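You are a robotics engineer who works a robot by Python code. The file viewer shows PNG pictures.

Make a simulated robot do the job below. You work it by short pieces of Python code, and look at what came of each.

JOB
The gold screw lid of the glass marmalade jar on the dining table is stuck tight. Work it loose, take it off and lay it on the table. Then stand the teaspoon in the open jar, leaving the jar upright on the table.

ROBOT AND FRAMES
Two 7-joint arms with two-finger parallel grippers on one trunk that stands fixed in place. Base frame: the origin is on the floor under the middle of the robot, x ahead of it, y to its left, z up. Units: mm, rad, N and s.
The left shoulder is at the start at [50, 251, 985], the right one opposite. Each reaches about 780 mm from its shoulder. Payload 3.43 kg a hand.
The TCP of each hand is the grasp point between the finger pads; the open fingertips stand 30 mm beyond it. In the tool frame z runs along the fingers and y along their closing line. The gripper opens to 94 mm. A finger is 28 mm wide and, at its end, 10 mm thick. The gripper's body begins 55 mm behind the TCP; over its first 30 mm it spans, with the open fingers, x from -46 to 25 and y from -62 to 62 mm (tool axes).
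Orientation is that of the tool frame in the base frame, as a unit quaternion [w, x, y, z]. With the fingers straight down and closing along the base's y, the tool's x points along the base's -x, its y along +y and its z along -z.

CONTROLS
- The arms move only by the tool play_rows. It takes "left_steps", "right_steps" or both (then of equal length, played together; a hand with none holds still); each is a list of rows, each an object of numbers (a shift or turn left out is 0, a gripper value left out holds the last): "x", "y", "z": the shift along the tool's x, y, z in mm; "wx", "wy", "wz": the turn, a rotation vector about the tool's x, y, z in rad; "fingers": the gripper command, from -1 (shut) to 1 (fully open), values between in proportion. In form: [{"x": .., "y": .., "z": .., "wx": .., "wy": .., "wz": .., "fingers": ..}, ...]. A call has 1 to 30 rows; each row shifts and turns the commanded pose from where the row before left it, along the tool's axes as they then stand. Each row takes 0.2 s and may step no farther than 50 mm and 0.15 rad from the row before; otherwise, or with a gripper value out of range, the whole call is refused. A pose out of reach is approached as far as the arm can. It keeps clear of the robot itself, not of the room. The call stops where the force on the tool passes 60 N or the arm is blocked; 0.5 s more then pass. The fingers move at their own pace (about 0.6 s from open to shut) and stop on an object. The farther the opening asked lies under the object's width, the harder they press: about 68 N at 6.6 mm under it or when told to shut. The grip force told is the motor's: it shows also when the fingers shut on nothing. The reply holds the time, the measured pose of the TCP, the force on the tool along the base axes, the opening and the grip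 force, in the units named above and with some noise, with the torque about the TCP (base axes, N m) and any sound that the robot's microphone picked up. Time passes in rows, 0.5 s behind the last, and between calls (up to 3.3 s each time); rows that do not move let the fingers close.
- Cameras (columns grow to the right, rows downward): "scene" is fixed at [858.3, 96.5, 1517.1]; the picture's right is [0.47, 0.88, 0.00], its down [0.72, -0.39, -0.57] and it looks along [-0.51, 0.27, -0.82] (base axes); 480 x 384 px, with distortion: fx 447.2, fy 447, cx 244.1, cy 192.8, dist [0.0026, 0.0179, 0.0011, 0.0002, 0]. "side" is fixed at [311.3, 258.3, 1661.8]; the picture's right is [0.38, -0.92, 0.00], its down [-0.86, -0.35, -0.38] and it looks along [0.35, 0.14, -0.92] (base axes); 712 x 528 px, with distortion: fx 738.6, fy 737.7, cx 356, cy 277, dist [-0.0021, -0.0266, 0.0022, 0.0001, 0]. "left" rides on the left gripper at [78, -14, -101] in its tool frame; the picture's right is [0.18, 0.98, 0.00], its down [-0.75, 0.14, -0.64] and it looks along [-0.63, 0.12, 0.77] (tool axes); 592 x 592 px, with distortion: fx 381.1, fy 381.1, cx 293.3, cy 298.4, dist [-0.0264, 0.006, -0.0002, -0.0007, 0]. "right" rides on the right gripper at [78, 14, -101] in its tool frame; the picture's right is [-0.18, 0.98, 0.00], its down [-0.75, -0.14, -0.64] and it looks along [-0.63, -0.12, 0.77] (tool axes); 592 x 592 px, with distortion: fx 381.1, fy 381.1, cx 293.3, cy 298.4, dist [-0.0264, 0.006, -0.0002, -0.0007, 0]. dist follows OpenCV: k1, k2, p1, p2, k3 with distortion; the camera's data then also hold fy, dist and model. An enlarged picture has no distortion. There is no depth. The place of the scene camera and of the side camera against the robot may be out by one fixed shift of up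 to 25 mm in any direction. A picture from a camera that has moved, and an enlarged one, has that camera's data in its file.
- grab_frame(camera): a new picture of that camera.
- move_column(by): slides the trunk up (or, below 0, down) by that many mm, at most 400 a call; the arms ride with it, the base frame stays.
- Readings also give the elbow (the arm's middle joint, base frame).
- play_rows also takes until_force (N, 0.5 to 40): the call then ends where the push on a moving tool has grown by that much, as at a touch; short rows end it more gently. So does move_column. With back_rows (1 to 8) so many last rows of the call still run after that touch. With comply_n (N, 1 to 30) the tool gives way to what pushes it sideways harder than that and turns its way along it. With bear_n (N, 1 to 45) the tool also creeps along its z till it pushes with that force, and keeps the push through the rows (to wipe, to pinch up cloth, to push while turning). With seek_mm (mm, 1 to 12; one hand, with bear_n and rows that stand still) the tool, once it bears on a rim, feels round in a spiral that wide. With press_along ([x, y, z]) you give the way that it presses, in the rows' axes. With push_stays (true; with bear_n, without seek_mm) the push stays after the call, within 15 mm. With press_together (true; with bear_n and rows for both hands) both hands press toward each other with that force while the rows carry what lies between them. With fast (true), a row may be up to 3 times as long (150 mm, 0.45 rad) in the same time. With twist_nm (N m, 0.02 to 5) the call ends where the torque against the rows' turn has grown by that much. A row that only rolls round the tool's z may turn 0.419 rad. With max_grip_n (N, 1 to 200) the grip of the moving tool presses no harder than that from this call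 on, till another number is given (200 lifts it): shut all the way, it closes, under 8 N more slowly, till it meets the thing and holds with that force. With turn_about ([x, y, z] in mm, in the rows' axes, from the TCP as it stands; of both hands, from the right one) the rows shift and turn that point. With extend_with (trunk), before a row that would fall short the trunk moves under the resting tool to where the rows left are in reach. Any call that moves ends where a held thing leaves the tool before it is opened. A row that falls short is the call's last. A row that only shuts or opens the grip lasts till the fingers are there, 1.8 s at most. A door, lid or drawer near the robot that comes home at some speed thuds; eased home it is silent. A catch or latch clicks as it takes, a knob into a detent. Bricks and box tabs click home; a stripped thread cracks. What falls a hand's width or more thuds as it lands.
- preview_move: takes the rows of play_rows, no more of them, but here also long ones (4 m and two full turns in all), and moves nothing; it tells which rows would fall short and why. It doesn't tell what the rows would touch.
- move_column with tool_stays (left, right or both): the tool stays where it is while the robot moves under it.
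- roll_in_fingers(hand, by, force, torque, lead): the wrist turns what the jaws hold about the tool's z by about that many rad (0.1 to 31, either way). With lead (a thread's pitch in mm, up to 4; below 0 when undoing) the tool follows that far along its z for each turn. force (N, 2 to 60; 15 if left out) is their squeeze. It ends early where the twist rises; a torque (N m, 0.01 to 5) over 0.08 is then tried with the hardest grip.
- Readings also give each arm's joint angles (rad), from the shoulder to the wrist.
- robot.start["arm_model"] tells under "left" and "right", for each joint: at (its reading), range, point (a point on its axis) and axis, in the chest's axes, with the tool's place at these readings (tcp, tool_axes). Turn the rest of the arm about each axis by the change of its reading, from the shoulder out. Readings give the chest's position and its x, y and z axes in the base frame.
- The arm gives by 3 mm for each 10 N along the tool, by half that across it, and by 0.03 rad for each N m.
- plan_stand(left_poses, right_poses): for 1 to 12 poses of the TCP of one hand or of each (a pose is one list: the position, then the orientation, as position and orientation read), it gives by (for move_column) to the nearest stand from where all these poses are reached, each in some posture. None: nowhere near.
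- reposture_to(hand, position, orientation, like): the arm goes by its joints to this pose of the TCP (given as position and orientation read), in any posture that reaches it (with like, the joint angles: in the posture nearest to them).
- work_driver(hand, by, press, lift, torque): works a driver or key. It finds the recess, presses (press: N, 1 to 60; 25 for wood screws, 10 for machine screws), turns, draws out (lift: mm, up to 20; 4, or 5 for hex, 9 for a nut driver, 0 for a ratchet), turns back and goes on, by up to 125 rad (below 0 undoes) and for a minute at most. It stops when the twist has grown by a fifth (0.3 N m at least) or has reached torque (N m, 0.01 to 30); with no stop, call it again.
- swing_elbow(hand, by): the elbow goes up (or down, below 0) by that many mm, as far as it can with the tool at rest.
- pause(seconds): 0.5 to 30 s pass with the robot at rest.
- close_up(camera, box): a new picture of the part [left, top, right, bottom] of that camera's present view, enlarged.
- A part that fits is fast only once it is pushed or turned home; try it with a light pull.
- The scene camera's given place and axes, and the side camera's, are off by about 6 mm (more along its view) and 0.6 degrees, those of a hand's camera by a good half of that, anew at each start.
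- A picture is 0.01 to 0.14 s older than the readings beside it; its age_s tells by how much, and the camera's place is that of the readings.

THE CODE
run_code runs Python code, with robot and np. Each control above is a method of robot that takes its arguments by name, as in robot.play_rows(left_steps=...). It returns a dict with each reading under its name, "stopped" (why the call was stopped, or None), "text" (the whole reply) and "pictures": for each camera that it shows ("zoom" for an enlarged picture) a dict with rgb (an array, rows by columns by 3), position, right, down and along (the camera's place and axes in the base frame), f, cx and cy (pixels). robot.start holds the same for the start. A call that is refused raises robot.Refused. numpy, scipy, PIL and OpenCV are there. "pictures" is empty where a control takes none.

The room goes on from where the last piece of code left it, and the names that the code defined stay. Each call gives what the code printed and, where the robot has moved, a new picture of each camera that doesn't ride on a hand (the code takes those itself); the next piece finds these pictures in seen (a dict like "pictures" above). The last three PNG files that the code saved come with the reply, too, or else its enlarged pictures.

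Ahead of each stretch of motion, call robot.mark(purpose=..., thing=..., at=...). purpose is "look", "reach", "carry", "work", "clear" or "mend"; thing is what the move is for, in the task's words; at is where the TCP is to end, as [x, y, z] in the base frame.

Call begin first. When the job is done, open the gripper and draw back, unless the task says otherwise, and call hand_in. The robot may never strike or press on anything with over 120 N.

Request:
begin()

```text
The code runs in /workdir/runs/start0.
clock: 0.0
left_position: [301.7, 470.4, 1026.2]
left_orientation: [0.0, 0.0, 1.0, 0.0]
left_force: [0.6, 0.9, -0.9]
left_ft_torque: [0.03, 0.01, 0.02]
left_opening: 93.7
left_grasp_force: 0.1
left_joint angles: [0.271, 2.059, 0.113, 1.749, 2.129, -1.85, 0.22]
left_elbow: [31.5, 512.9, 1125.1]
right_position: [338.5, 40.8, 1000.1]
right_orientation: [0.0, 0.0, 1.0, 0.001]
right_force: [0.0, 0.5, -0.4]
right_ft_torque: [0.02, 0.02, -0.01]
right_opening: 93.8
right_grasp_force: 0.1
right_joint angles: [1.943, -0.002, -1.281, 1.477, -1.21, 1.873, -1.552]
right_elbow: [326.8, -232.9, 1096.8]
trunk travel left (down, up): [-200.0, 232.0]
chest position: [-0.1, 0.1, 986.2]
chest axes: [[1.0, 0.0, 0.0], [0.0, 1.0, 0.0], [0.0, 0.0, 1.0]]
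at 0 s; pictures: scene, side
```

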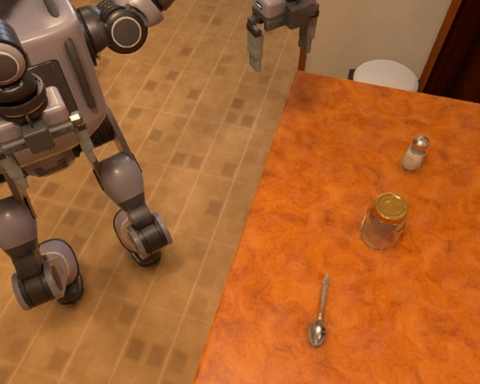

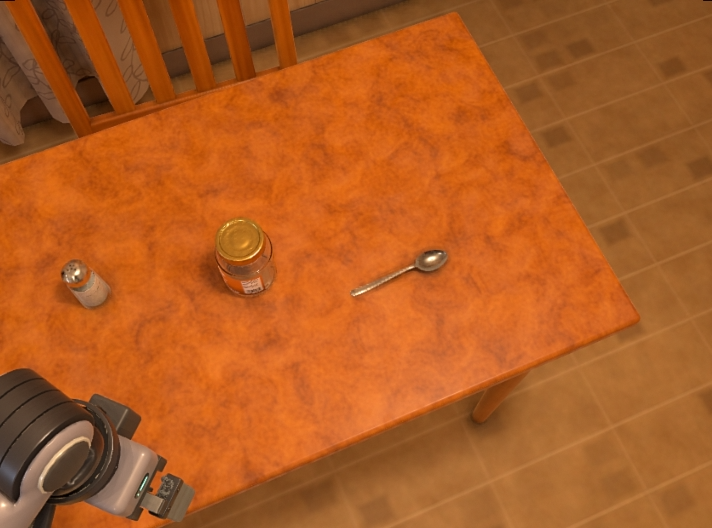

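```python
import json
from PIL import Image
S=robot.start
for k,v in S.items():
    if k not in('pictures','text'): print(k, v)
for c,p in S['pictures'].items():
    print(c,{k:(v if k!='rgb' else v.shape) for k,v in p.items()})
z1=robot.close_up(camera='scene',box=[335,180,435,260])
z2=robot.close_up(camera='side',box=[185,205,310,305])
z3=robot.close_up(camera='side',box=[335,220,465,320])
for z in (z1,z2,z3): print({k:(v if k!='rgb' else v.shape) for k,v in z['pictures']['zoom'].items()})
```

```text
stopped None
clock 0.0
left_position [301.7, 470.4, 1026.2]
left_orientation [0.0, 0.0, 1.0, 0.0]
left_force [0.6, 0.9, -0.9]
left_ft_torque [0.03, 0.01, 0.02]
left_opening 93.7
left_grasp_force 0.1
left_joint angles [0.271, 2.059, 0.113, 1.749, 2.129, -1.85, 0.22]
left_elbow [31.5, 512.9, 1125.1]
right_position [338.5, 40.8, 1000.1]
right_orientation [0.0, 0.0, 1.0, 0.001]
right_force [0.0, 0.5, -0.4]
right_ft_torque [0.02, 0.02, -0.01]
right_opening 93.8
right_grasp_force 0.1
right_joint angles [1.943, -0.002, -1.281, 1.477, -1.21, 1.873, -1.552]
right_elbow [326.8, -232.9, 1096.8]
trunk travel left (down, up) [-200.0, 232.0]
chest position [-0.1, 0.1, 986.2]
chest axes [[1.0, 0.0, 0.0], [0.0, 1.0, 0.0], [0.0, 0.0, 1.0]]
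arm_model {'left': {'at': [0.27018, 2.05931, 0.11362, 1.74917, 2.1293, -1.85005, 0.21921], 'range': [[-1.15192, 2.96706], [-0.40143, 2.56563], [-2.56563, 2.56563], [0.03491, 2.51327], [-2.86234, 2.86234], [-2.00713, 2.00713], [-3.00197, 3.00197]], 'point': [[50.0, 186.7, 0.0], [50.0, 251.1, 0.0], [38.8, 330.0, 40.4], [31.3, 512.9, 141.8], [118.6, 510.8, 177.4], [302.4, 469.8, 231.4], [302.4, 469.8, 176.4]], 'axis': [[0.0, -1.0, 0.0], [0.9637, 0.0, 0.2669], [0.1253, -0.883, -0.4523], [0.3434, 0.4663, -0.8153], [-0.9383, 0.2091, -0.2756], [-0.2175, -0.9761, 0.0002], [0.0001, 0.0001, 1.0]], 'slides': [False, False, False, False, False, False, False], 'tcp': [302.4, 469.8, 41.4], 'tool_axes': [[-1.0, 0.0, 0.0001], [0.0, 1.0, -0.0001], [-0.0001, -0.0001, -1.0]]}, 'right': {'at': [1.94238, -0.00192, -1.28125, 1.47672, -1.21004, 1.87344, -1.55195], 'range': [[-1.15192, 2.96706], [-0.40143, 2.56563], [-2.56563, 2.56563], [0.03491, 2.51327], [-2.86234, 2.86234], [-2.00713, 2.00713], [-3.00197, 3.00197]], 'point': [[50.0, -186.7, 0.0], [50.0, -251.1, 0.0], [133.2, -251.0, 32.4], [325.2, -231.4, 113.4], [342.3, -145.2, 147.6], [338.9, 41.7, 206.0], [338.8, 41.7, 151.0]], 'axis': [[0.0, -1.0, 0.0], [0.3631, 0.0, -0.9317], [0.9317, 0.002, 0.3631], [-0.3475, -0.2856, 0.8931], [-0.0176, 0.9543, 0.2983], [-0.9998, -0.0185, 0.0004], [-0.0004, 0.0003, -1.0]], 'slides': [False, False, False, False, False, False, False], 'tcp': [338.8, 41.8, 16.0], 'tool_axes': [[-1.0, 0.0003, 0.0004], [0.0003, 1.0, 0.0003], [-0.0004, 0.0003, -1.0]]}}
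scene {'position': array([ 858.3,   96.5, 1517.1]), 'right': array([0.4736, 0.8808, 0.    ]), 'down': array([ 0.7214, -0.3879, -0.5737]), 'along': array([-0.5052,  0.2717, -0.8191]), 'f': 447.2, 'cx': 244.1, 'cy': 192.8, 'fy': 447.0, 'dist': array([0.0026, 0.0179, 0.0011, 0.0002, 0.    ]), 'model': 'radial', 'age_s': 0.026, 'rgb': (384, 480, 3)}
right {'position': array([ 260.1,   56.5, 1100.7]), 'right': array([0.1847, 0.9827, 0.0024]), 'down': array([ 0.7547, -0.1435,  0.6402]), 'along': array([ 0.6295, -0.1165, -0.7683]), 'f': 381.1, 'cx': 293.3, 'cy': 298.4, 'fy': 381.1, 'dist': array([-0.0264,  0.006 , -0.0002, -0.0007,  0.    ]), 'model': 'radial', 'age_s': 0.033, 'rgb': (592, 592, 3)}
left {'position': array([ 224.9,  456.3, 1127.8]), 'right': array([-1.851e-01,  9.827e-01, -2.000e-04]), 'down': array([0.7537, 0.142 , 0.6417]), 'along': array([ 0.6307,  0.1187, -0.7669]), 'f': 381.1, 'cx': 293.3, 'cy': 298.4, 'fy': 381.1, 'dist': array([-0.0264,  0.006 , -0.0002, -0.0007,  0.    ]), 'model': 'radial', 'age_s': 0.039, 'rgb': (592, 592, 3)}
side {'position': array([ 311.3,  258.3, 1661.8]), 'right': array([ 0.3802, -0.9249,  0.    ]), 'down': array([-0.8553, -0.3516, -0.3806]), 'along': array([ 0.352 ,  0.1447, -0.9247]), 'f': 738.6, 'cx': 356.0, 'cy': 277.0, 'fy': 737.7, 'dist': array([-0.0021, -0.0266,  0.0022,  0.0001,  0.    ]), 'model': 'radial', 'age_s': 0.04, 'rgb': (528, 712, 3)}
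{'position': array([ 858.3,   96.5, 1517.1]), 'right': array([0.4736, 0.8808, 0.    ]), 'down': array([ 0.7214, -0.3879, -0.5737]), 'along': array([-0.5052,  0.2717, -0.8191]), 'f': 2143.8, 'cx': -434.8, 'cy': 61.8, 'age_s': 0.026, 'rgb': (384, 480, 3)}
{'position': array([ 311.3,  258.3, 1661.8]), 'right': array([ 0.3802, -0.9249,  0.    ]), 'down': array([-0.8553, -0.3516, -0.3806]), 'along': array([ 0.352 ,  0.1447, -0.9247]), 'f': 3872.3, 'cx': 925.3, 'cy': 378.8, 'age_s': 0.04, 'rgb': (526, 712, 3)}
{'position': array([ 311.3,  258.3, 1661.8]), 'right': array([ 0.3802, -0.9249,  0.    ]), 'down': array([-0.8553, -0.3516, -0.3806]), 'along': array([ 0.352 ,  0.1447, -0.9247]), 'f': 3878.9, 'cx': 124.7, 'cy': 299.9, 'age_s': 0.04, 'rgb': (526, 712, 3)}
at 0 s; pictures: 002_zoom.png, 003_zoom.png, 004_zoom.png
```

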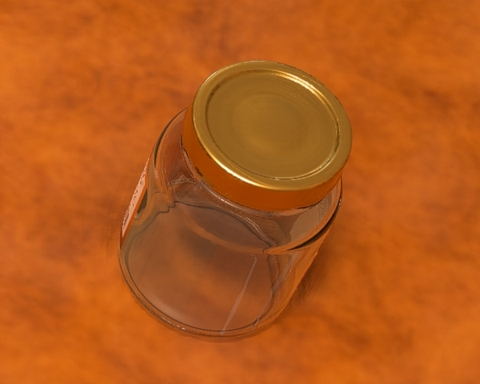

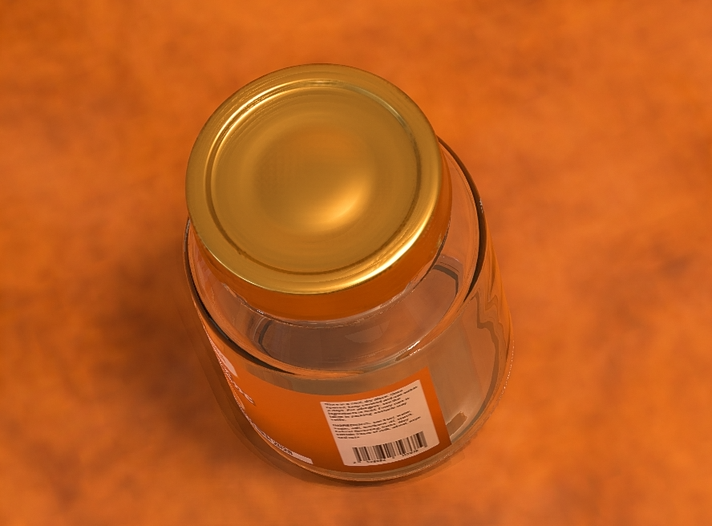

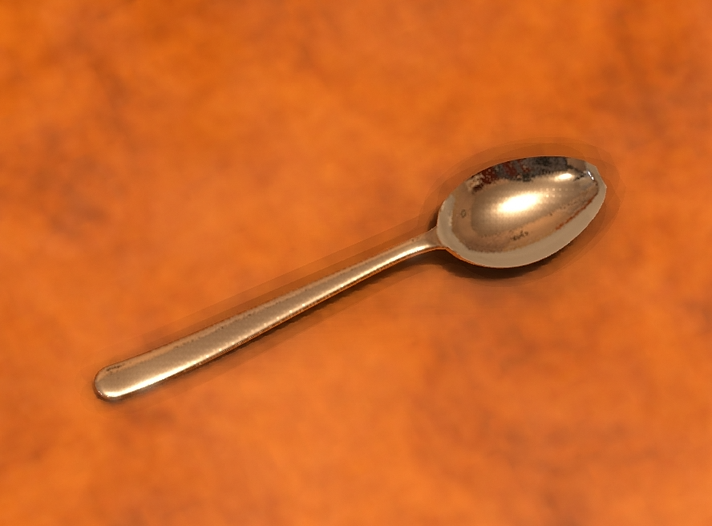

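```python
Z={'scene_jar':z1['pictures']['zoom'],'side_jar':z2['pictures']['zoom'],'side_spoon':z3['pictures']['zoom']}
L0=robot.grab_frame(camera='left')['pictures']['left']
R0=robot.grab_frame(camera='right')['pictures']['right']
Image.fromarray(L0['rgb']).save('L0.png');Image.fromarray(R0['rgb']).save('R0.png')
z4=robot.close_up(camera='scene',box=[270,268,370,348]); Z['scene_spoon']=z4['pictures']['zoom']
Image.fromarray(Z['scene_spoon']['rgb']).save('ss.png')
```

```text
at 0 s; pictures: L0.png, R0.png, ss.png
```

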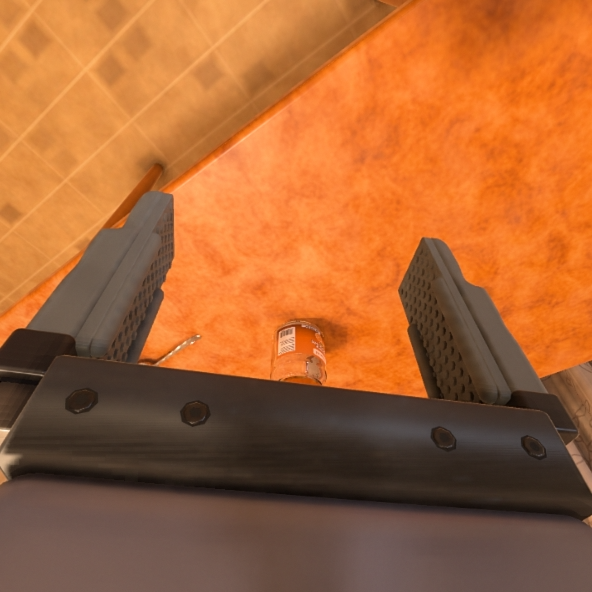

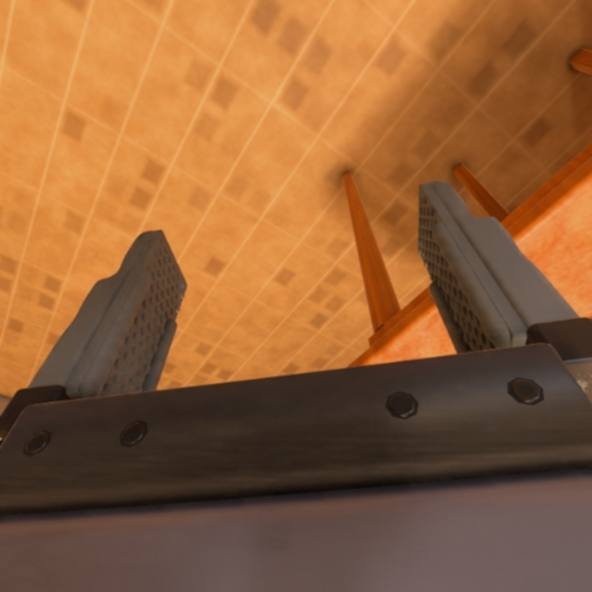

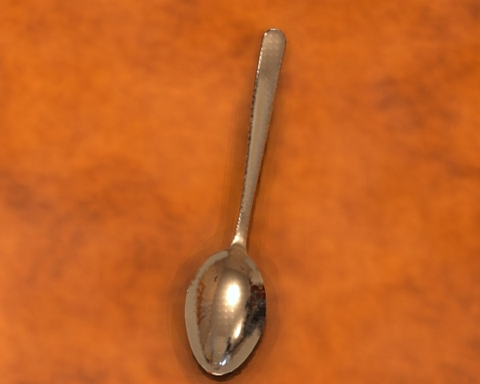

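```python
import cv2
from scipy.spatial.transform import Rotation as Rot
from scipy.optimize import least_squares
np.set_printoptions(precision=3,suppress=True,linewidth=150)
def ray(p,u,v):
    f=p['f'];fy=p.get('fy',f)
    if 'dist' in p:
        K=np.array([[f,0,p['cx']],[0,fy,p['cy']],[0,0,1.]])
        x,y=cv2.undistortPoints(np.array([[[u,v]]],float),K,np.array(p['dist'],float))[0,0]
    else: x,y=(u-p['cx'])/f,(v-p['cy'])/fy
    d=np.array(p['along'])+x*np.array(p['right'])+y*np.array(p['down'])
    return np.array(p['position'],float),d/np.linalg.norm(d)
def proj(p,X):
    X=np.atleast_2d(X)-p['position']
    c=np.stack([X@p['right'],X@p['down'],X@p['along']],1)
    f=p['f'];fy=p.get('fy',f)
    K=np.array([[f,0,p['cx']],[0,fy,p['cy']],[0,0,1.]])
    return cv2.projectPoints(c.astype(float),np.zeros(3),np.zeros(3),K,np.array(p.get('dist',np.zeros(5)),float))[0][:,0]
def tri(obs):
    A=np.zeros((3,3));b=np.zeros(3);rs=[ray(*o) for o in obs]
    for o,d in rs:
        M=np.eye(3)-np.outer(d,d);A+=M;b+=M@o
    X=np.linalg.solve(A,b)
    return X,[round(float(np.linalg.norm(np.cross(X-o,d))),1) for o,d in rs]
def onz(p,u,v,z):
    o,d=ray(p,u,v);return o+d*(z-o[2])/d[2]
SC=S['pictures']['scene'];SD=S['pictures']['side']
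print('lid',tri([(Z['scene_jar'],272,125),(Z['side_jar'],316,178)]))
print('spoon handle end',tri([(Z['scene_spoon'],275,29),(Z['side_spoon'],95,386)]))
print('spoon handle end L',tri([(Z['scene_spoon'],275,29),(Z['side_spoon'],95,386),(L0,200,336)]))
print('spoon tip',tri([(Z['scene_spoon'],218,375),(Z['side_spoon'],604,178)]))
print('spoon neck',tri([(Z['scene_spoon'],239,244),(Z['side_spoon'],436,238)]))
print('salt top',tri([(SC,422,141),(SD,73,270)]))
zl=robot.close_up(camera='left',box=[130,290,340,400]); Z['L0']=zl['pictures']['zoom']
Image.fromarray(Z['L0']['rgb']).save('a.png')
```

```text
lid (array([604.759, 525.99 , 869.27 ]), [2.5, 2.5])
spoon handle end (array([626.554, 394.395, 768.444]), [1.8, 1.8])
spoon handle end L (array([625.679, 397.837, 756.605]), [3.2, 5.5, 3.4])
spoon tip (array([724.81 , 299.31 , 776.283]), [0.8, 0.8])
spoon neck (array([691.472, 330.999, 779.894]), [0.4, 0.4])
salt top (array([499.74 , 700.121, 842.843]), [5.1, 5.1])
at 0 s; pictures: a.png
```

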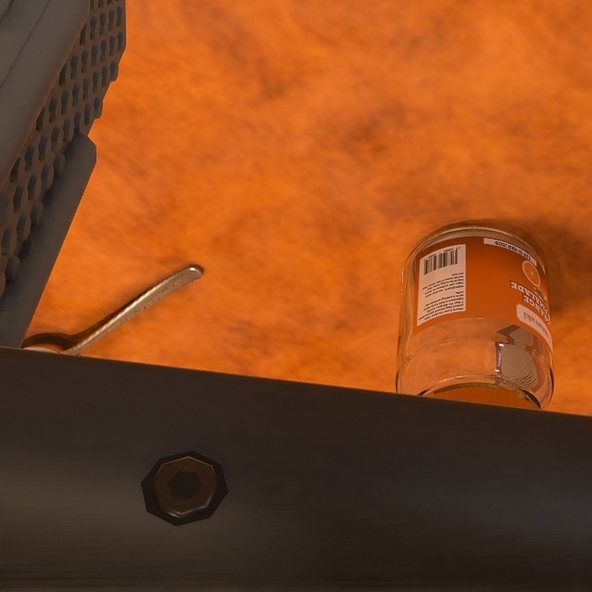

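```python
def zoom(cam,box,name=None):
    p=robot.close_up(camera=cam,box=box)['pictures']['zoom']
    if name: Z[name]=p
    return p
def draw(p,pts,fn,scale=1,col=(0,255,255)):
    im=cv2.resize(p['rgb'],None,fx=scale,fy=scale,interpolation=cv2.INTER_CUBIC).copy()
    if pts is not None and len(pts):
        for u,v in proj(p,np.array(pts,float)):
            if abs(u)<5000 and abs(v)<5000: cv2.circle(im,(int(round(((u+.5)*scale-.5)*8)),int(round(((v+.5)*scale-.5)*8))),12,col,-1,cv2.LINE_AA,3)
    Image.fromarray(im).save(fn)
a=zoom('scene',[230,0,330,80],'scene_hand'); b=zoom('side',[80,410,240,528],'side_hand')
T=np.array(S['left_position'])
pts=[T+[dx,s*dy,-30] for dx in(-14,14) for s in(-1,1) for dy in (47,57)]
draw(a,pts,'a.png',2);draw(b,pts,'b.png',1.4)
for z in (750,760):
  print([onz(SD,*uv,z) for uv in [(640,318),(160,522),(457,12)]],[onz(SC,*uv,z) for uv in [(297,70),(193,383)]])
```

```text
[array([746.109,  36.003, 750.   ]), array([283.056, 495.594, 750.   ]), array([1136.123,  425.785,  750.   ])] [array([107.37 , 656.121, 750.   ]), array([675.62 , 101.261, 750.   ])]
[array([741.34 ,  38.441, 760.   ]), array([283.365, 492.991, 760.   ]), array([1127.077,  423.949,  760.   ])] [array([117.159, 648.826, 760.   ]), array([678.001, 101.199, 760.   ])]
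at 0 s; pictures: a.png, b.png
```

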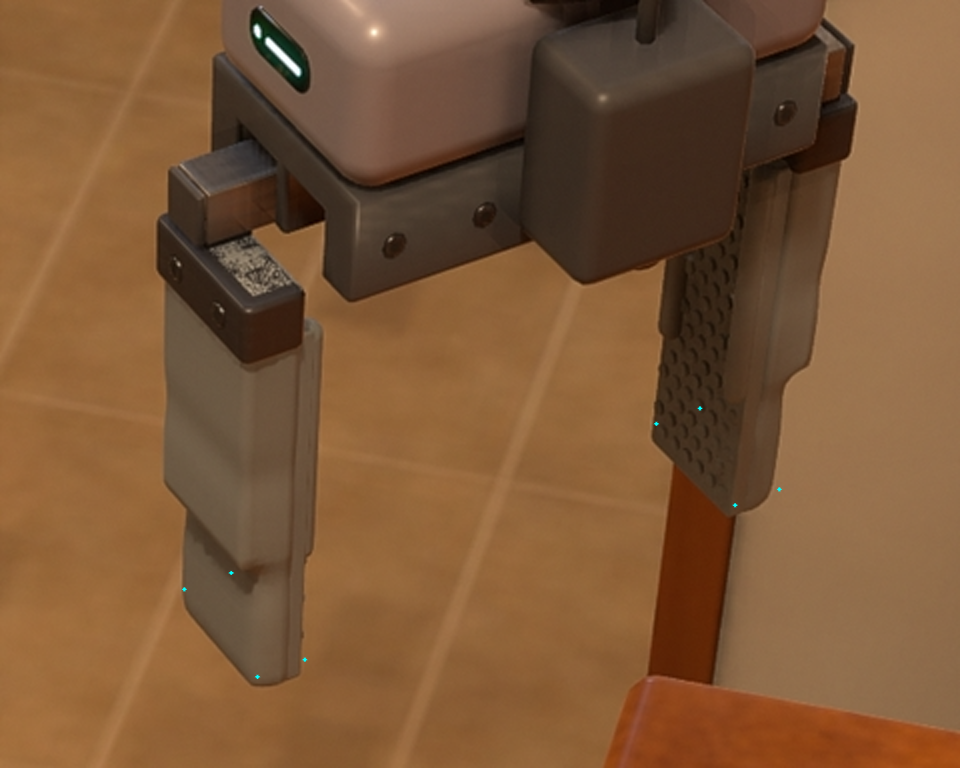

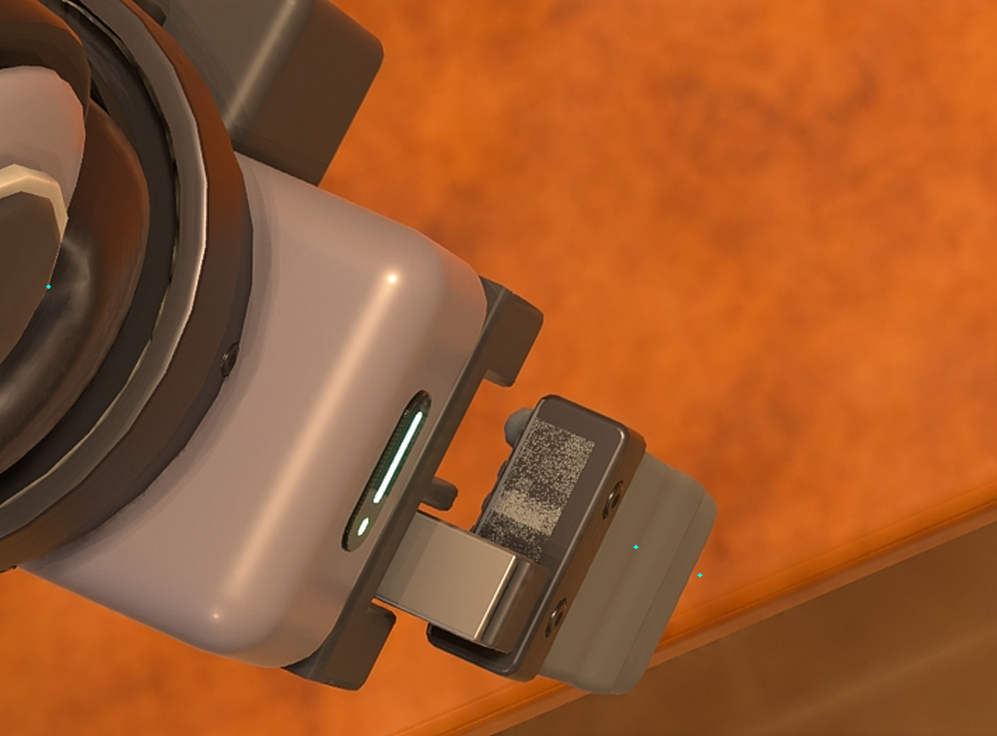

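```python
print(proj(b,np.array(pts)))
def rect(p,z,x0,x1,y0,y1,res=1.0):
    xs=np.arange(x0,x1,res);ys=np.arange(y0,y1,res)
    X,Y=np.meshgrid(xs,ys)
    P=np.stack([X.ravel(),Y.ravel(),np.full(X.size,z)],1)
    uv=proj(p,P).reshape(X.shape+(2,)).astype(np.float32)
    return cv2.remap(p['rgb'],uv[...,0],uv[...,1],cv2.INTER_CUBIC)
box=(200,900,100,800)
ims=[rect(p,757,*box) for p in (SC,SD,L0)]
Image.fromarray(np.hstack(ims)[::-1]).save('a.png')
```

```text
[[386.414 529.953]
 [432.664 550.843]
 [-38.19  338.173]
 [-82.308 318.246]
 [453.814 390.176]
 [499.504 410.428]
 [ 34.204 204.189]
 [ -9.411 184.857]]
at 0 s; pictures: none, as the robot has not moved
```

View /workdir/runs/start0/a.png

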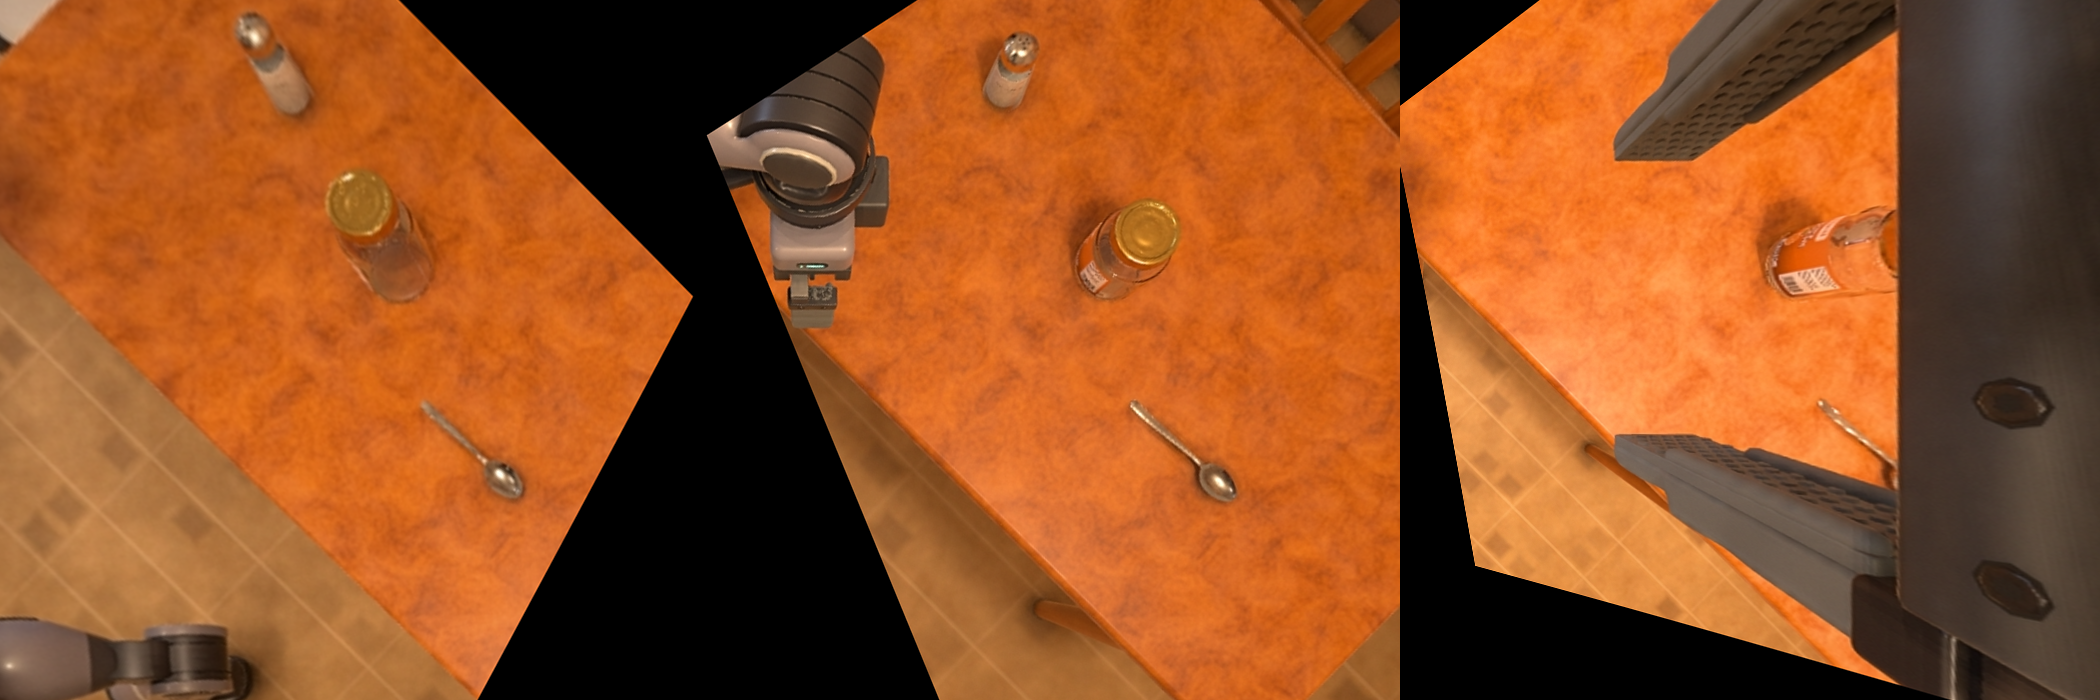

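```python
def bp(img):
    g=np.log(img[...,1].astype(np.float32)+img[...,0].astype(np.float32)*0.3+10)
    return cv2.GaussianBlur(g,(0,0),1.5)-cv2.GaussianBlur(g,(0,0),8)
def tablemask(img):
    h=cv2.cvtColor(img,cv2.COLOR_RGB2HSV)
    m=((h[...,1]>135)&(h[...,2]>120)&(h[...,0]<16)&(h[...,0]>5)).astype(np.uint8)
    return m
EXCL=[]
def match(pa,pb,z,box=(200,900,100,800),step=30,half=24,srch=20,thr=0.7,excl=()):
    A=rect(pa,z,*box);B=rect(pb,z,*box);a=bp(A);b=bp(B);ma=tablemask(A);mb=tablemask(B)
    out=[]
    m=half+srch
    for r in range(m,a.shape[0]-m,step):
        for c in range(m,a.shape[1]-m,step):
            x,y=box[0]+c,box[2]+r
            if x+y<840: continue
            if any(np.hypot(x-e[0],y-e[1])<e[2] for e in excl): continue
            if ma[r-half-6:r+half+6,c-half-6:c+half+6].mean()<0.985 or mb[r-half-6:r+half+6,c-half-6:c+half+6].mean()<0.985: continue
            R=cv2.matchTemplate(b[r-m:r+m+1,c-m:c+m+1],a[r-half:r+half+1,c-half:c+half+1],cv2.TM_CCOEFF_NORMED)
            i,j=np.unravel_index(R.argmax(),R.shape)
            if R[i,j]<thr or min(i,j)==0 or max(i,j)==2*srch: continue
            di=(R[i-1,j]-R[i+1,j])/(2*(R[i-1,j]-2*R[i,j]+R[i+1,j]));dj=(R[i,j-1]-R[i,j+1])/(2*(R[i,j-1]-2*R[i,j]+R[i,j+1]))
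            out.append((proj(pa,[x,y,z])[0],proj(pb,[x+j+dj-srch,y+i+di-srch,z])[0]))
    return out
def camdirs(p,uv):
    f=p['f'];fy=p.get('fy',f);K=np.array([[f,0,p['cx']],[0,fy,p['cy']],[0,0,1.]])
    xy=cv2.undistortPoints(np.array(uv,float).reshape(-1,1,2),K,np.array(p.get('dist',np.zeros(5)),float))[:,0]
    return np.c_[xy,np.ones(len(xy))]
CAMS=['scene','side','left','right']
def cpose(p,cam,x):
    i=CAMS.index(cam)*6
    Rm=np.stack([p['right'],p['down'],p['along']],1)
    u,_,vt=np.linalg.svd(Rm);Rm=u@vt
    pos=np.array(p['position'])+Rm@x[i:i+3]
    if i<12: pos=pos+x[24:27]
    return pos,Rm@Rot.from_rotvec(x[i+3:i+6]).as_matrix()
def corr(p,cam,x=None):
    pos,Rm=cpose(p,cam,XC if x is None else x);q=dict(p);q.update(position=pos,right=Rm[:,0],down=Rm[:,1],along=Rm[:,2]);return q
PAIRS=[];KNOWN=[]
def addpair(pa,ca,pb,cb,z,**k):
    mm=match(corr(pa,ca),corr(pb,cb),z,**k)
    if len(mm)>3: PAIRS.append((pa,ca,camdirs(pa,[m[0] for m in mm]),pb,cb,camdirs(pb,[m[1] for m in mm])))
    return len(mm)
sig=np.r_[[3,3,5,.007,.007,.007]*2,[2,2,2,.004,.004,.004]*2,[10,10,10]]
def resid(x):
    r=[x[:27]/sig]
    for pa,ca,da,pb,cb,db in PAIRS:
        P=[]
        for p,c,d in((pa,ca,da),(pb,cb,db)):
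            o,Rm=cpose(p,c,x);w=d@Rm.T;P.append(o+w*((x[27]-o[2])/w[:,2])[:,None])
        r.append(((P[0]-P[1])[:,:2]).ravel()/1.0)
    for p,c,uv,X,s in KNOWN:
        o,Rm=cpose(p,c,x);v=Rm.T@(X-o);d=camdirs(p,[uv])[0]
        r.append((v[:2]-d[:2]*v[2])/s)
    return np.concatenate(r)
def solve():
    global XC
    s=least_squares(resid,XC,loss='soft_l1',f_scale=2.0,x_scale=np.r_[sig,5]);XC=s.x
    cov=np.linalg.inv(s.jac.T@s.jac)
    print('table z %.1f +- %.1f'%(XC[27],cov[27,27]**.5),'rms',np.sqrt(np.mean(s.fun[27:]**2)));print(XC[:24].reshape(4,6),XC[24:27])
XC=np.zeros(28);XC[27]=757
ex=[(600,540,95),(490,720,90),(660,360,70),(700,320,60)]
print(addpair(SC,'scene',SD,'side',757,excl=ex),addpair(SD,'side',L0,'left',757,excl=ex),addpair(SC,'scene',L0,'left',757,excl=ex))
# fingertips in the scene zoom (picture shown at 2x)
KNOWN.append((a,'scene',(301/2,674/2),T+[14,-47,-30],1.5))
KNOWN.append((a,'scene',(731/2,516/2),T+[14,47,-30],1.5))
KNOWN.append((a,'scene',(652/2,438/2),T+[-14,47,-30],1.5))
solve()
c=lambda n,cam:corr(Z[n],cam)
print('lid',tri([(c('scene_jar','scene'),272,125),(c('side_jar','side'),316,178)]))
print('handle end',tri([(c('scene_spoon','scene'),275,29),(c('side_spoon','side'),95,386),(c('L0','left'),203,270)]))
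print('spoon tip',tri([(c('scene_spoon','scene'),218,375),(c('side_spoon','side'),604,178)]))
print('spoon neck',tri([(c('scene_spoon','scene'),239,244),(c('side_spoon','side'),436,238)]))
```

```text
89 40 70
table z 756.4 +- 2.7 rms 0.18025295791972296
[[-1.924  0.144 -3.497  0.005  0.009  0.006]
 [-1.833  0.273  4.427 -0.002 -0.003 -0.002]
 [-2.661 -1.367  0.025 -0.002  0.001 -0.004]
 [-0.     0.    -0.    -0.     0.    -0.   ]] [-6.415 -2.872 -6.552]
lid (array([597.341, 529.857, 859.349]), [0.6, 0.6])
handle end (array([618.845, 398.328, 757.827]), [0.7, 0.9, 1.5])
spoon tip (array([717.227, 301.721, 764.338]), [1.6, 1.6])
spoon neck (array([683.727, 333.639, 768.569]), [0.8, 0.8])
at 0 s; pictures: none, as the robot has not moved
```

```python
def circ(cx,cy,z,r,n=60):
    t=np.linspace(0,2*np.pi,n,endpoint=False);return np.c_[cx+r*np.cos(t),cy+r*np.sin(t),np.full(n,z)]
zs=zoom('scene',[345,182,425,256],'scene_jar2')
J=np.array([597.3,529.9])
P=np.vstack([circ(*J,859,29.5),circ(*J,845,29.5),circ(*J,832,35.5),circ(*J,760,35.5)])
draw(c('scene_jar2','scene'),P,'j1.png',2.2);draw(c('side_jar','side'),P,'j2.png',1.6);draw(c('L0','left'),P,'j3.png',2)
```

```text
at 0 s; pictures: j1.png, j2.png, j3.png
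```

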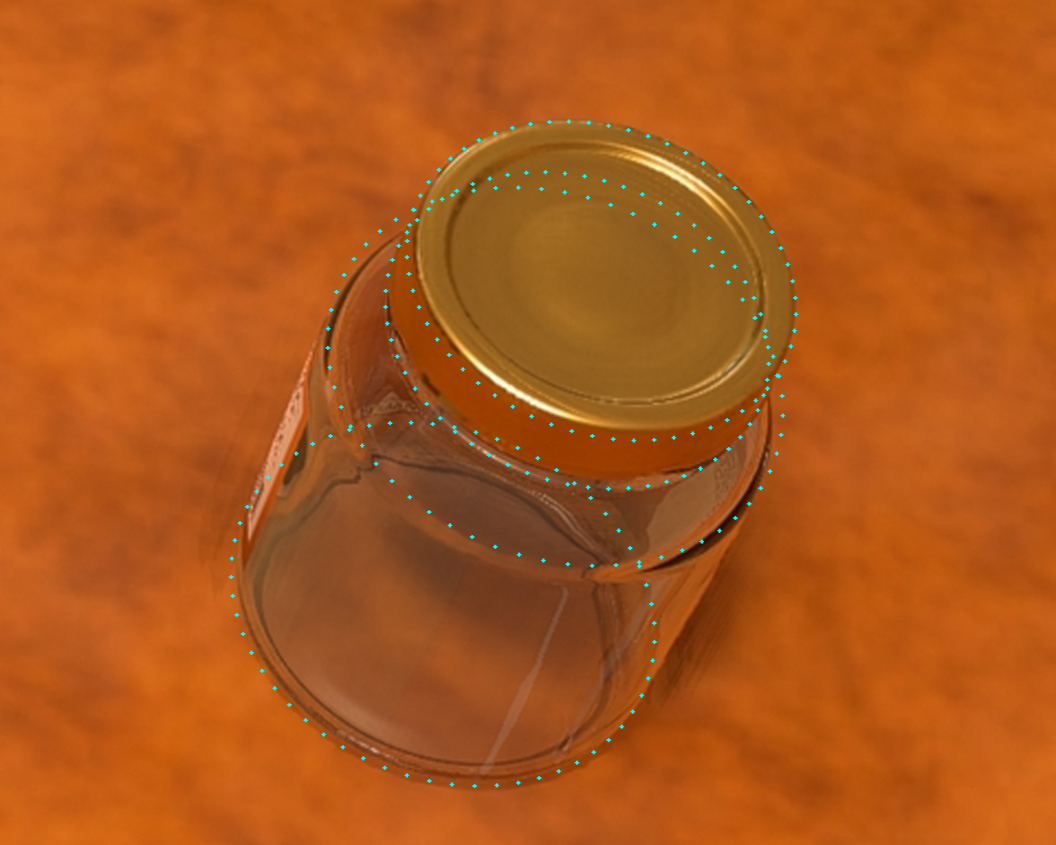

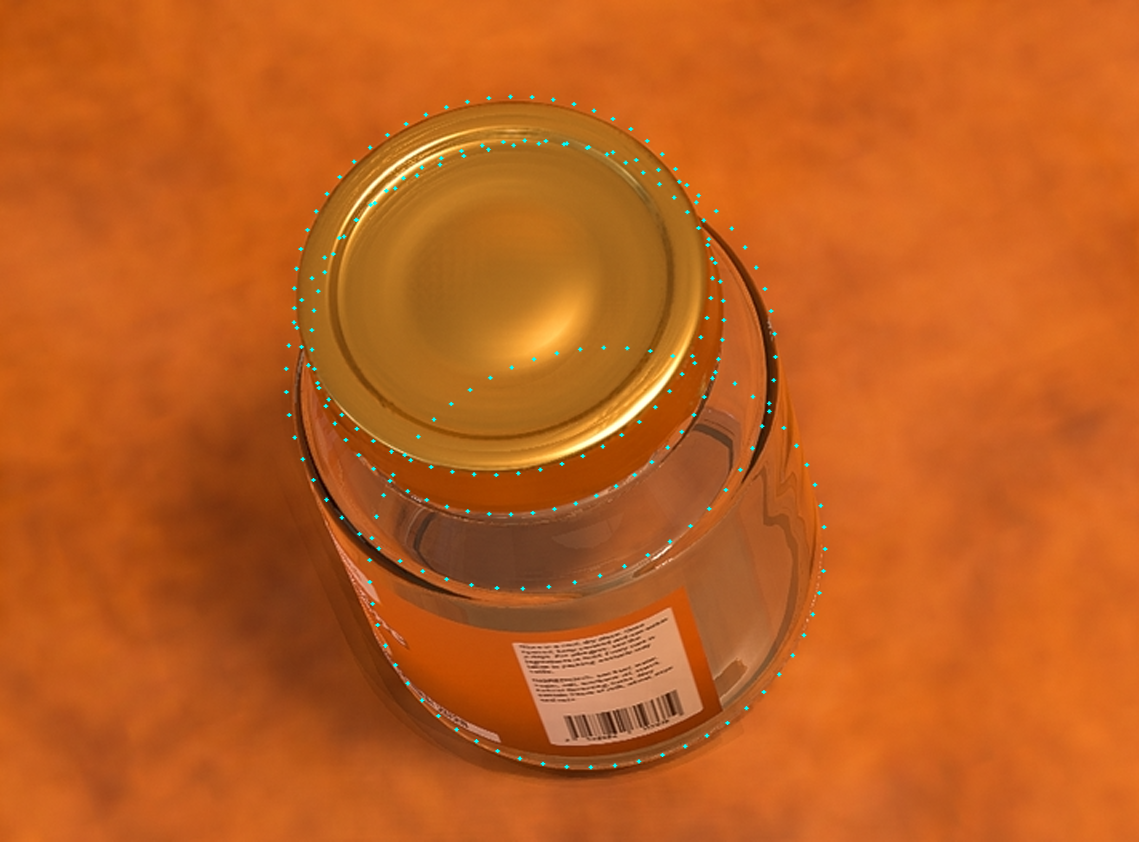

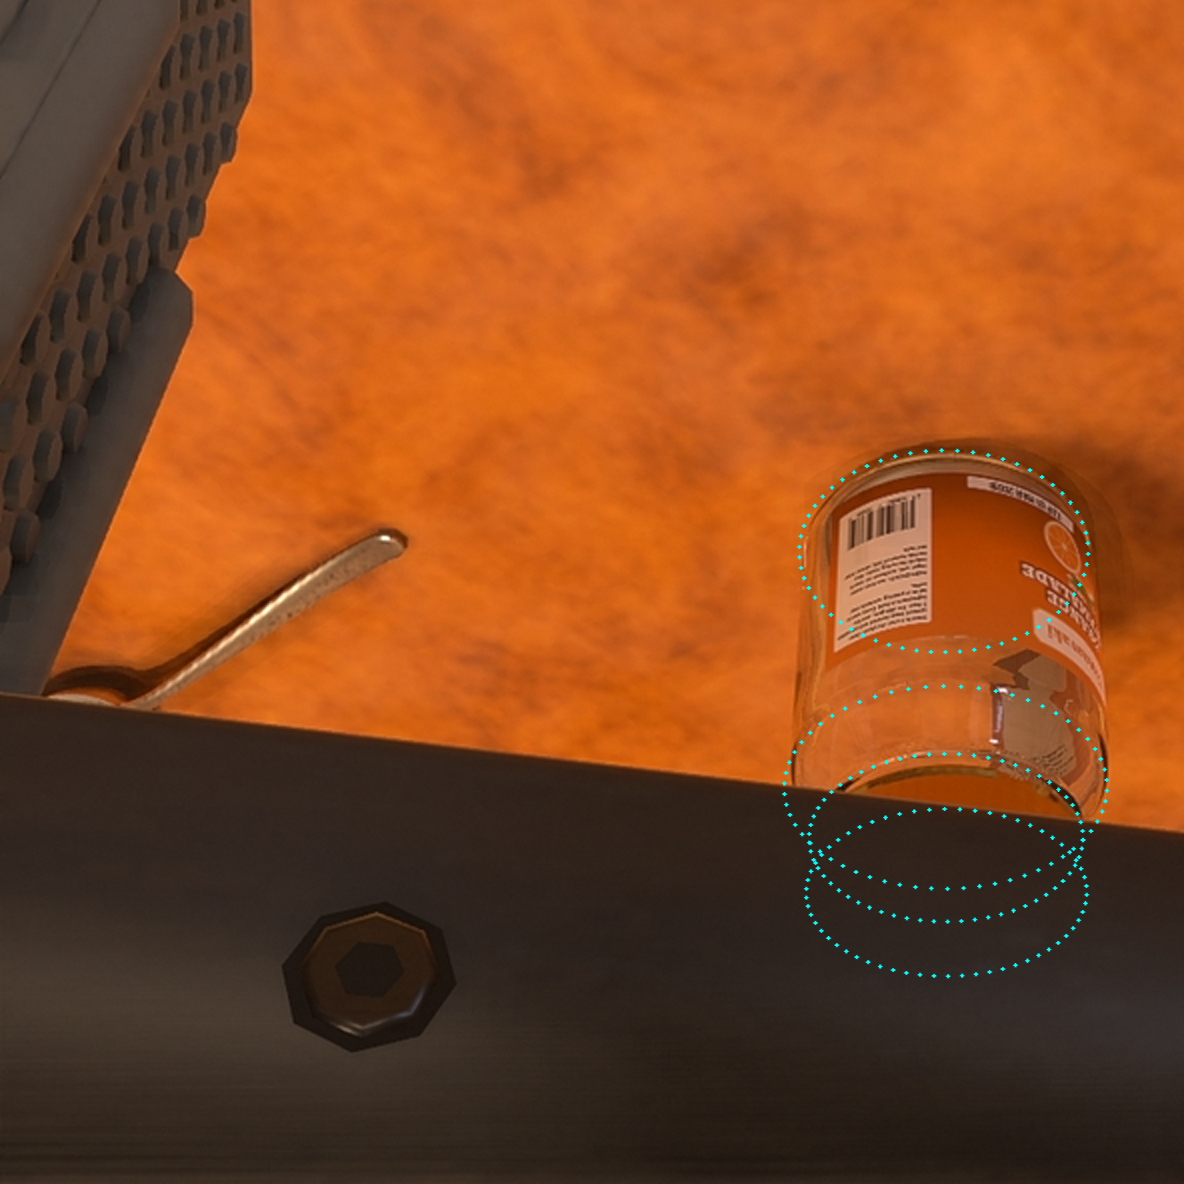

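```python
AM=S['arm_model']
def fk(h,q,full=False):
    m=AM[h];R=np.eye(3);t=np.zeros(3);pts=[]
    for i in range(7):
        p=np.array(m['point'][i]);ax=np.array(m['axis'][i]);ax=ax/np.linalg.norm(ax)
        pts.append(R@p+t)
        Ri=Rot.from_rotvec(ax*(q[i]-m['at'][i])).as_matrix()
        t=t+R@(p-Ri@p);R=R@Ri
    P=R@np.array(m['tcp'])+t;A=R@np.array(m['tool_axes']).T
    return (P,A,np.array(pts)) if full else (P,A)
def ik(h,P,A,q0,cz=986,w=0.02):
    rg=np.array(AM[h]['range']);q0=np.clip(q0,rg[:,0]+.02,rg[:,1]-.02)
    def f(q):
        p,a=fk(h,q);return np.r_[p+[0,0,cz]-P,200*Rot.from_matrix(a@A.T).as_rotvec(),w*(q-q0)]
    s=least_squares(f,q0,bounds=(rg[:,0]+.01,rg[:,1]-.01),max_nfev=60)
    return s.x,np.linalg.norm(s.fun[:6])
def quat(A):
    q=Rot.from_matrix(A).as_quat();return [q[3],q[0],q[1],q[2]]
def mat(q): return Rot.from_quat([q[1],q[2],q[3],q[0]]).as_matrix()
def frame(z,x):
    z=np.array(z,float);z/=np.linalg.norm(z);x=np.array(x,float);x=x-z*(x@z);x/=np.linalg.norm(x);return np.stack([x,np.cross(z,x),z],1)
d2r=np.pi/180
def hv(az): return np.array([np.cos(az*d2r),np.sin(az*d2r),0])
UP=np.array([0,0,1.])
def tilt(az,t,cam):  # fingers lean by t from straight down toward azimuth az; cam=+1: camera on the upper side
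    z=hv(az)*np.sin(t*d2r)-UP*np.cos(t*d2r);return frame(z,cam*hv(az) if t<80 else cam*UP)
for h in('left','right'):
    q=np.array(AM[h]['at'])
    for e in (0.035,0.2,0.4,0.6,0.8):
        q[3]=e;P,A,pts=fk(h,q,True);print(h,e,round(np.linalg.norm(pts[5]-pts[1]),1),end=' | ')
    print()
print([onz(corr(SD,'side'),*uv,756) for uv in [(640,318),(160,522),(457,12)]],[onz(corr(SC,'scene'),*uv,756) for uv in [(297,70),(193,383)]])
for t in (0,10,15,20,25,30):
    A=tilt(27,t,-1);P=np.r_[J,853]-A[:,2]*22
    print(t,robot.plan_stand(left_poses=[list(P)+quat(A)]).get('text'))
```

```text
left 0.035 586.3 | left 0.2 586.8 | left 0.4 582.0 | left 0.6 571.4 | left 0.8 555.0 | 
right 0.035 586.2 | right 0.2 586.7 | right 0.4 581.9 | right 0.6 571.3 | right 0.8 555.0 | 
[array([730.323,  42.185, 756.   ]), array([274.907, 491.614, 756.   ]), array([1110.938,  425.41 ,  756.   ])] [array([109.276, 659.634, 756.   ]), array([670.206, 102.126, 756.   ])]
0 by: None
10 by: None
15 by: None
20 by: 0.0
25 by: 0.0
30 by: 0.0
at 0 s; pictures: scene, side
```

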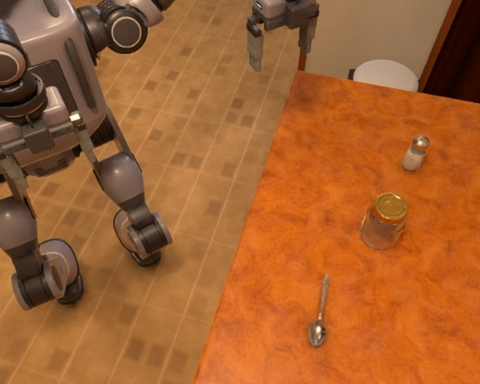

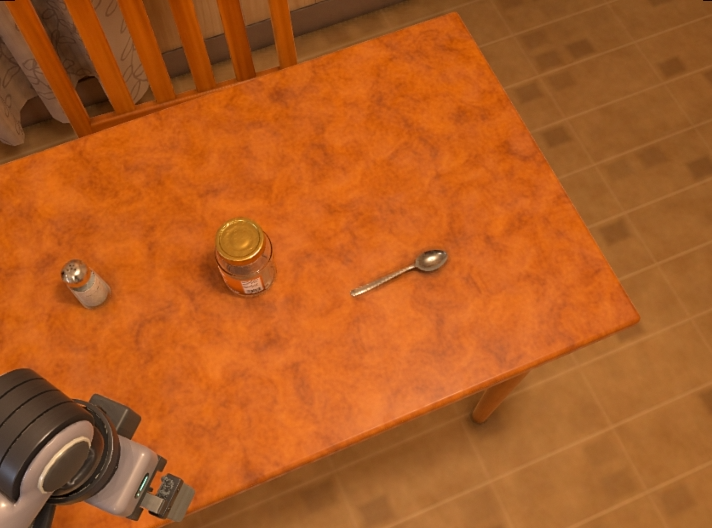

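```python
from scipy.interpolate import CubicSpline, PchipInterpolator
from scipy.spatial.transform import Slerp
ST=dict(S)
def pose(h): return np.array(ST[h+'_position'],float),mat(ST[h+'_orientation'])
def torows(P0,A0,path,fing=None):
    rows=[];p,a=P0,A0
    for i,(P,A) in enumerate(path):
        d=a.T@(P-p);w=Rot.from_matrix(a.T@A).as_rotvec()
        r=dict(zip(('x','y','z','wx','wy','wz'),[round(float(v),5) for v in np.r_[d,w]]))
        if fing is not None and fing[i] is not None: r['fingers']=float(fing[i])
        rows.append(r);p,a=P,A
    return rows
def ease(n,ramp=0.25):
    t=(np.arange(n)+.5)/n;v=np.minimum(1,np.minimum(t,1-t)/ramp);s=np.cumsum(v);return s/s[-1]
def bez(ctrl,s):
    c=np.array(ctrl,float)
    while len(c)>1: c=c[:-1]*(1-s)+c[1:]*s
    return c[0]
def mkpath(ctrl,Afun,n,ramp=0.25): return [(bez(ctrl,s),Afun(s)) for s in ease(n,ramp)]
def slerp(A0,A1):
    w=Rot.from_matrix(A0.T@A1).as_rotvec();return lambda s:A0@Rot.from_rotvec(w*s).as_matrix()
def swing(A0,A1,roll_hint):
    # swing z along the shortest arc and roll about z by the turn nearest to roll_hint
    z0,z1=A0[:,2],A1[:,2];ax=np.cross(z0,z1);n=np.linalg.norm(ax);w=ax/n*np.arctan2(n,z0@z1) if n>1e-9 else np.zeros(3)
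    M=(Rot.from_rotvec(w).as_matrix()@A0).T@A1;r=np.arctan2(M[1,0],M[0,0]);r+=2*np.pi*np.round((roll_hint-r)/(2*np.pi))
    return lambda s:Rot.from_rotvec(w*s).as_matrix()@A0@Rot.from_rotvec([0,0,r*s]).as_matrix()
def stats(rows):
    return len(rows),round(max(np.linalg.norm([r.get(k,0) for k in 'xyz']) for r in rows),1),round(max(np.linalg.norm([r.get(k,0) for k in('wx','wy','wz')]) for r in rows),3)
def simq(h,path,q0=None,cz=None):
    q=np.array(ST[h+'_joint angles'] if q0 is None else q0,float);cz=ST['chest position'][2] if cz is None else cz;out=[]
    for P,A in path:
        q,e=ik(h,P,A,q,cz,w=0.3);out.append(np.r_[q,e])
    return np.array(out)
def fo(mm): return mm/47-1
def show(r,hs=('left','right')):
    ST.update({k:v for k,v in r.items() if k not in('pictures','text')});print(r['text'])
TZ=756.4
# left: jar body from above, wrist wound clockwise for the later unscrewing
PL,AL=pose('left');Ag=tilt(48,19,+1);Pg=np.r_[J,808]-30*Ag[:,2];Ppre=Pg-95*Ag[:,2]
pl=mkpath([PL,(PL+Ppre)/2+[0,0,15],Ppre-25*Ag[:,2],Ppre],swing(AL,Ag,2.3),22)
J2=np.array([574.,303.]);As=tilt(12,19,+1);Ps=np.r_[J2,808]-30*As[:,2]
pl2=[(Pg,Ag),(Pg+[0,0,30],Ag),((Pg+Ps)/2+[0,0,30],slerp(Ag,As)(.5)),(Ps+[0,0,30],As),(Ps,As),(np.r_[J2,877],tilt(12,0,1))]
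print(stats(torows(PL,AL,pl)));print(simq('left',pl+pl2)[[0,5,10,15,21,22,23,24,25,26,27]])
print(robot.preview_move(left_steps=torows(PL,AL,pl+pl2))['text'])
PR,AR=pose('right')
for pit in (15,):
  Ar=tilt(47,90-pit,+1);Pr=np.r_[J2,805]-10*Ar[:,2];Prp=Pr-90*Ar[:,2]
  pr=mkpath([PR,Prp-60*Ar[:,2],Prp],swing(AR,Ar,2.3),26)+[(Pr-30*Ar[:,2],Ar),(Pr-10*Ar[:,2],Ar),(Pr,Ar),(Pr+10*Ar[:,2],Ar)]
  print(stats(torows(PR,AR,pr[:26])));print(simq('right',pr)[[0,5,10,15,20,25,26,27,28,29]])
  print(robot.preview_move(right_steps=torows(PR,AR,pr))['text'])
```

```text
(22, np.float64(24.4), np.float64(0.141))
[[ 0.266  2.055  0.114  1.749  2.122 -1.846  0.206  0.   ]
 [-0.123  2.127  0.309  1.58   2.074 -1.672 -0.292  0.   ]
 [-0.577  2.283  0.509  1.263  2.049 -1.476 -1.072  0.   ]
 [-0.851  2.398  0.627  1.008  2.007 -1.36  -1.819  0.   ]
 [-0.91   2.405  0.655  0.998  1.94  -1.288 -2.243  0.   ]
 [-1.142  2.426  0.644  0.863  1.989 -1.112 -2.303  0.   ]
 [-1.094  2.437  0.649  0.839  1.999 -1.174 -2.329  0.   ]
 [-0.947  2.426  0.661  1.271  1.902 -1.086 -2.261  0.001]
 [-0.924  2.511  0.737  1.481  1.883 -1.027 -2.285  0.   ]
 [-0.973  2.513  0.715  1.497  1.843 -0.963 -2.249  0.   ]
 [-1.142  2.556  1.025  1.098  2.019 -1.449 -2.538 10.014]]
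left hand would fall short: row 28 (row 28: joint 1, 2 at its end (1 is at the shoulder); short by 7.0 mm and 0.052 rad; another posture of the arm reaches the last pose; with extend_with the robot looks for a place from which the rows are in reach)
(26, np.float64(22.3), np.float64(0.136))
[[ 1.937  0.003 -1.286  1.488 -1.217  1.862 -1.541  0.   ]
 [ 1.882 -0.019 -1.372  1.492 -1.396  1.64  -1.255  0.   ]
 [ 1.741 -0.06  -1.492  1.49  -1.766  1.271 -0.615  0.   ]
 [ 1.514 -0.099 -1.521  1.446 -2.265  1.005  0.092  0.   ]
 [ 1.173 -0.153 -1.383  1.339 -2.844  0.792  0.682  0.   ]
 [ 1.431 -0.175 -1.706  1.255 -2.852  0.619  1.342 17.358]
 [ 1.32  -0.391 -1.636  0.793 -2.852  0.392  1.18  10.279]
 [ 1.259 -0.391 -1.536  0.754 -2.852  0.34   1.041 19.759]
 [ 1.255 -0.391 -1.535  0.74  -2.852  0.317  1.035 28.126]
 [ 1.252 -0.391 -1.535  0.728 -2.852  0.297  1.032 37.02 ]]
right hand would fall short: row 23, 24, 25, 26, 27, 28, 29, 30 (row 23: joint 5 at its end (1 is at the shoulder); short by 4.0 mm and 0.07 rad; no clear posture reaches the last pose from here; with extend_with the robot looks for a place from which the rows are in reach)
at 0 s; pictures: scene, side
```

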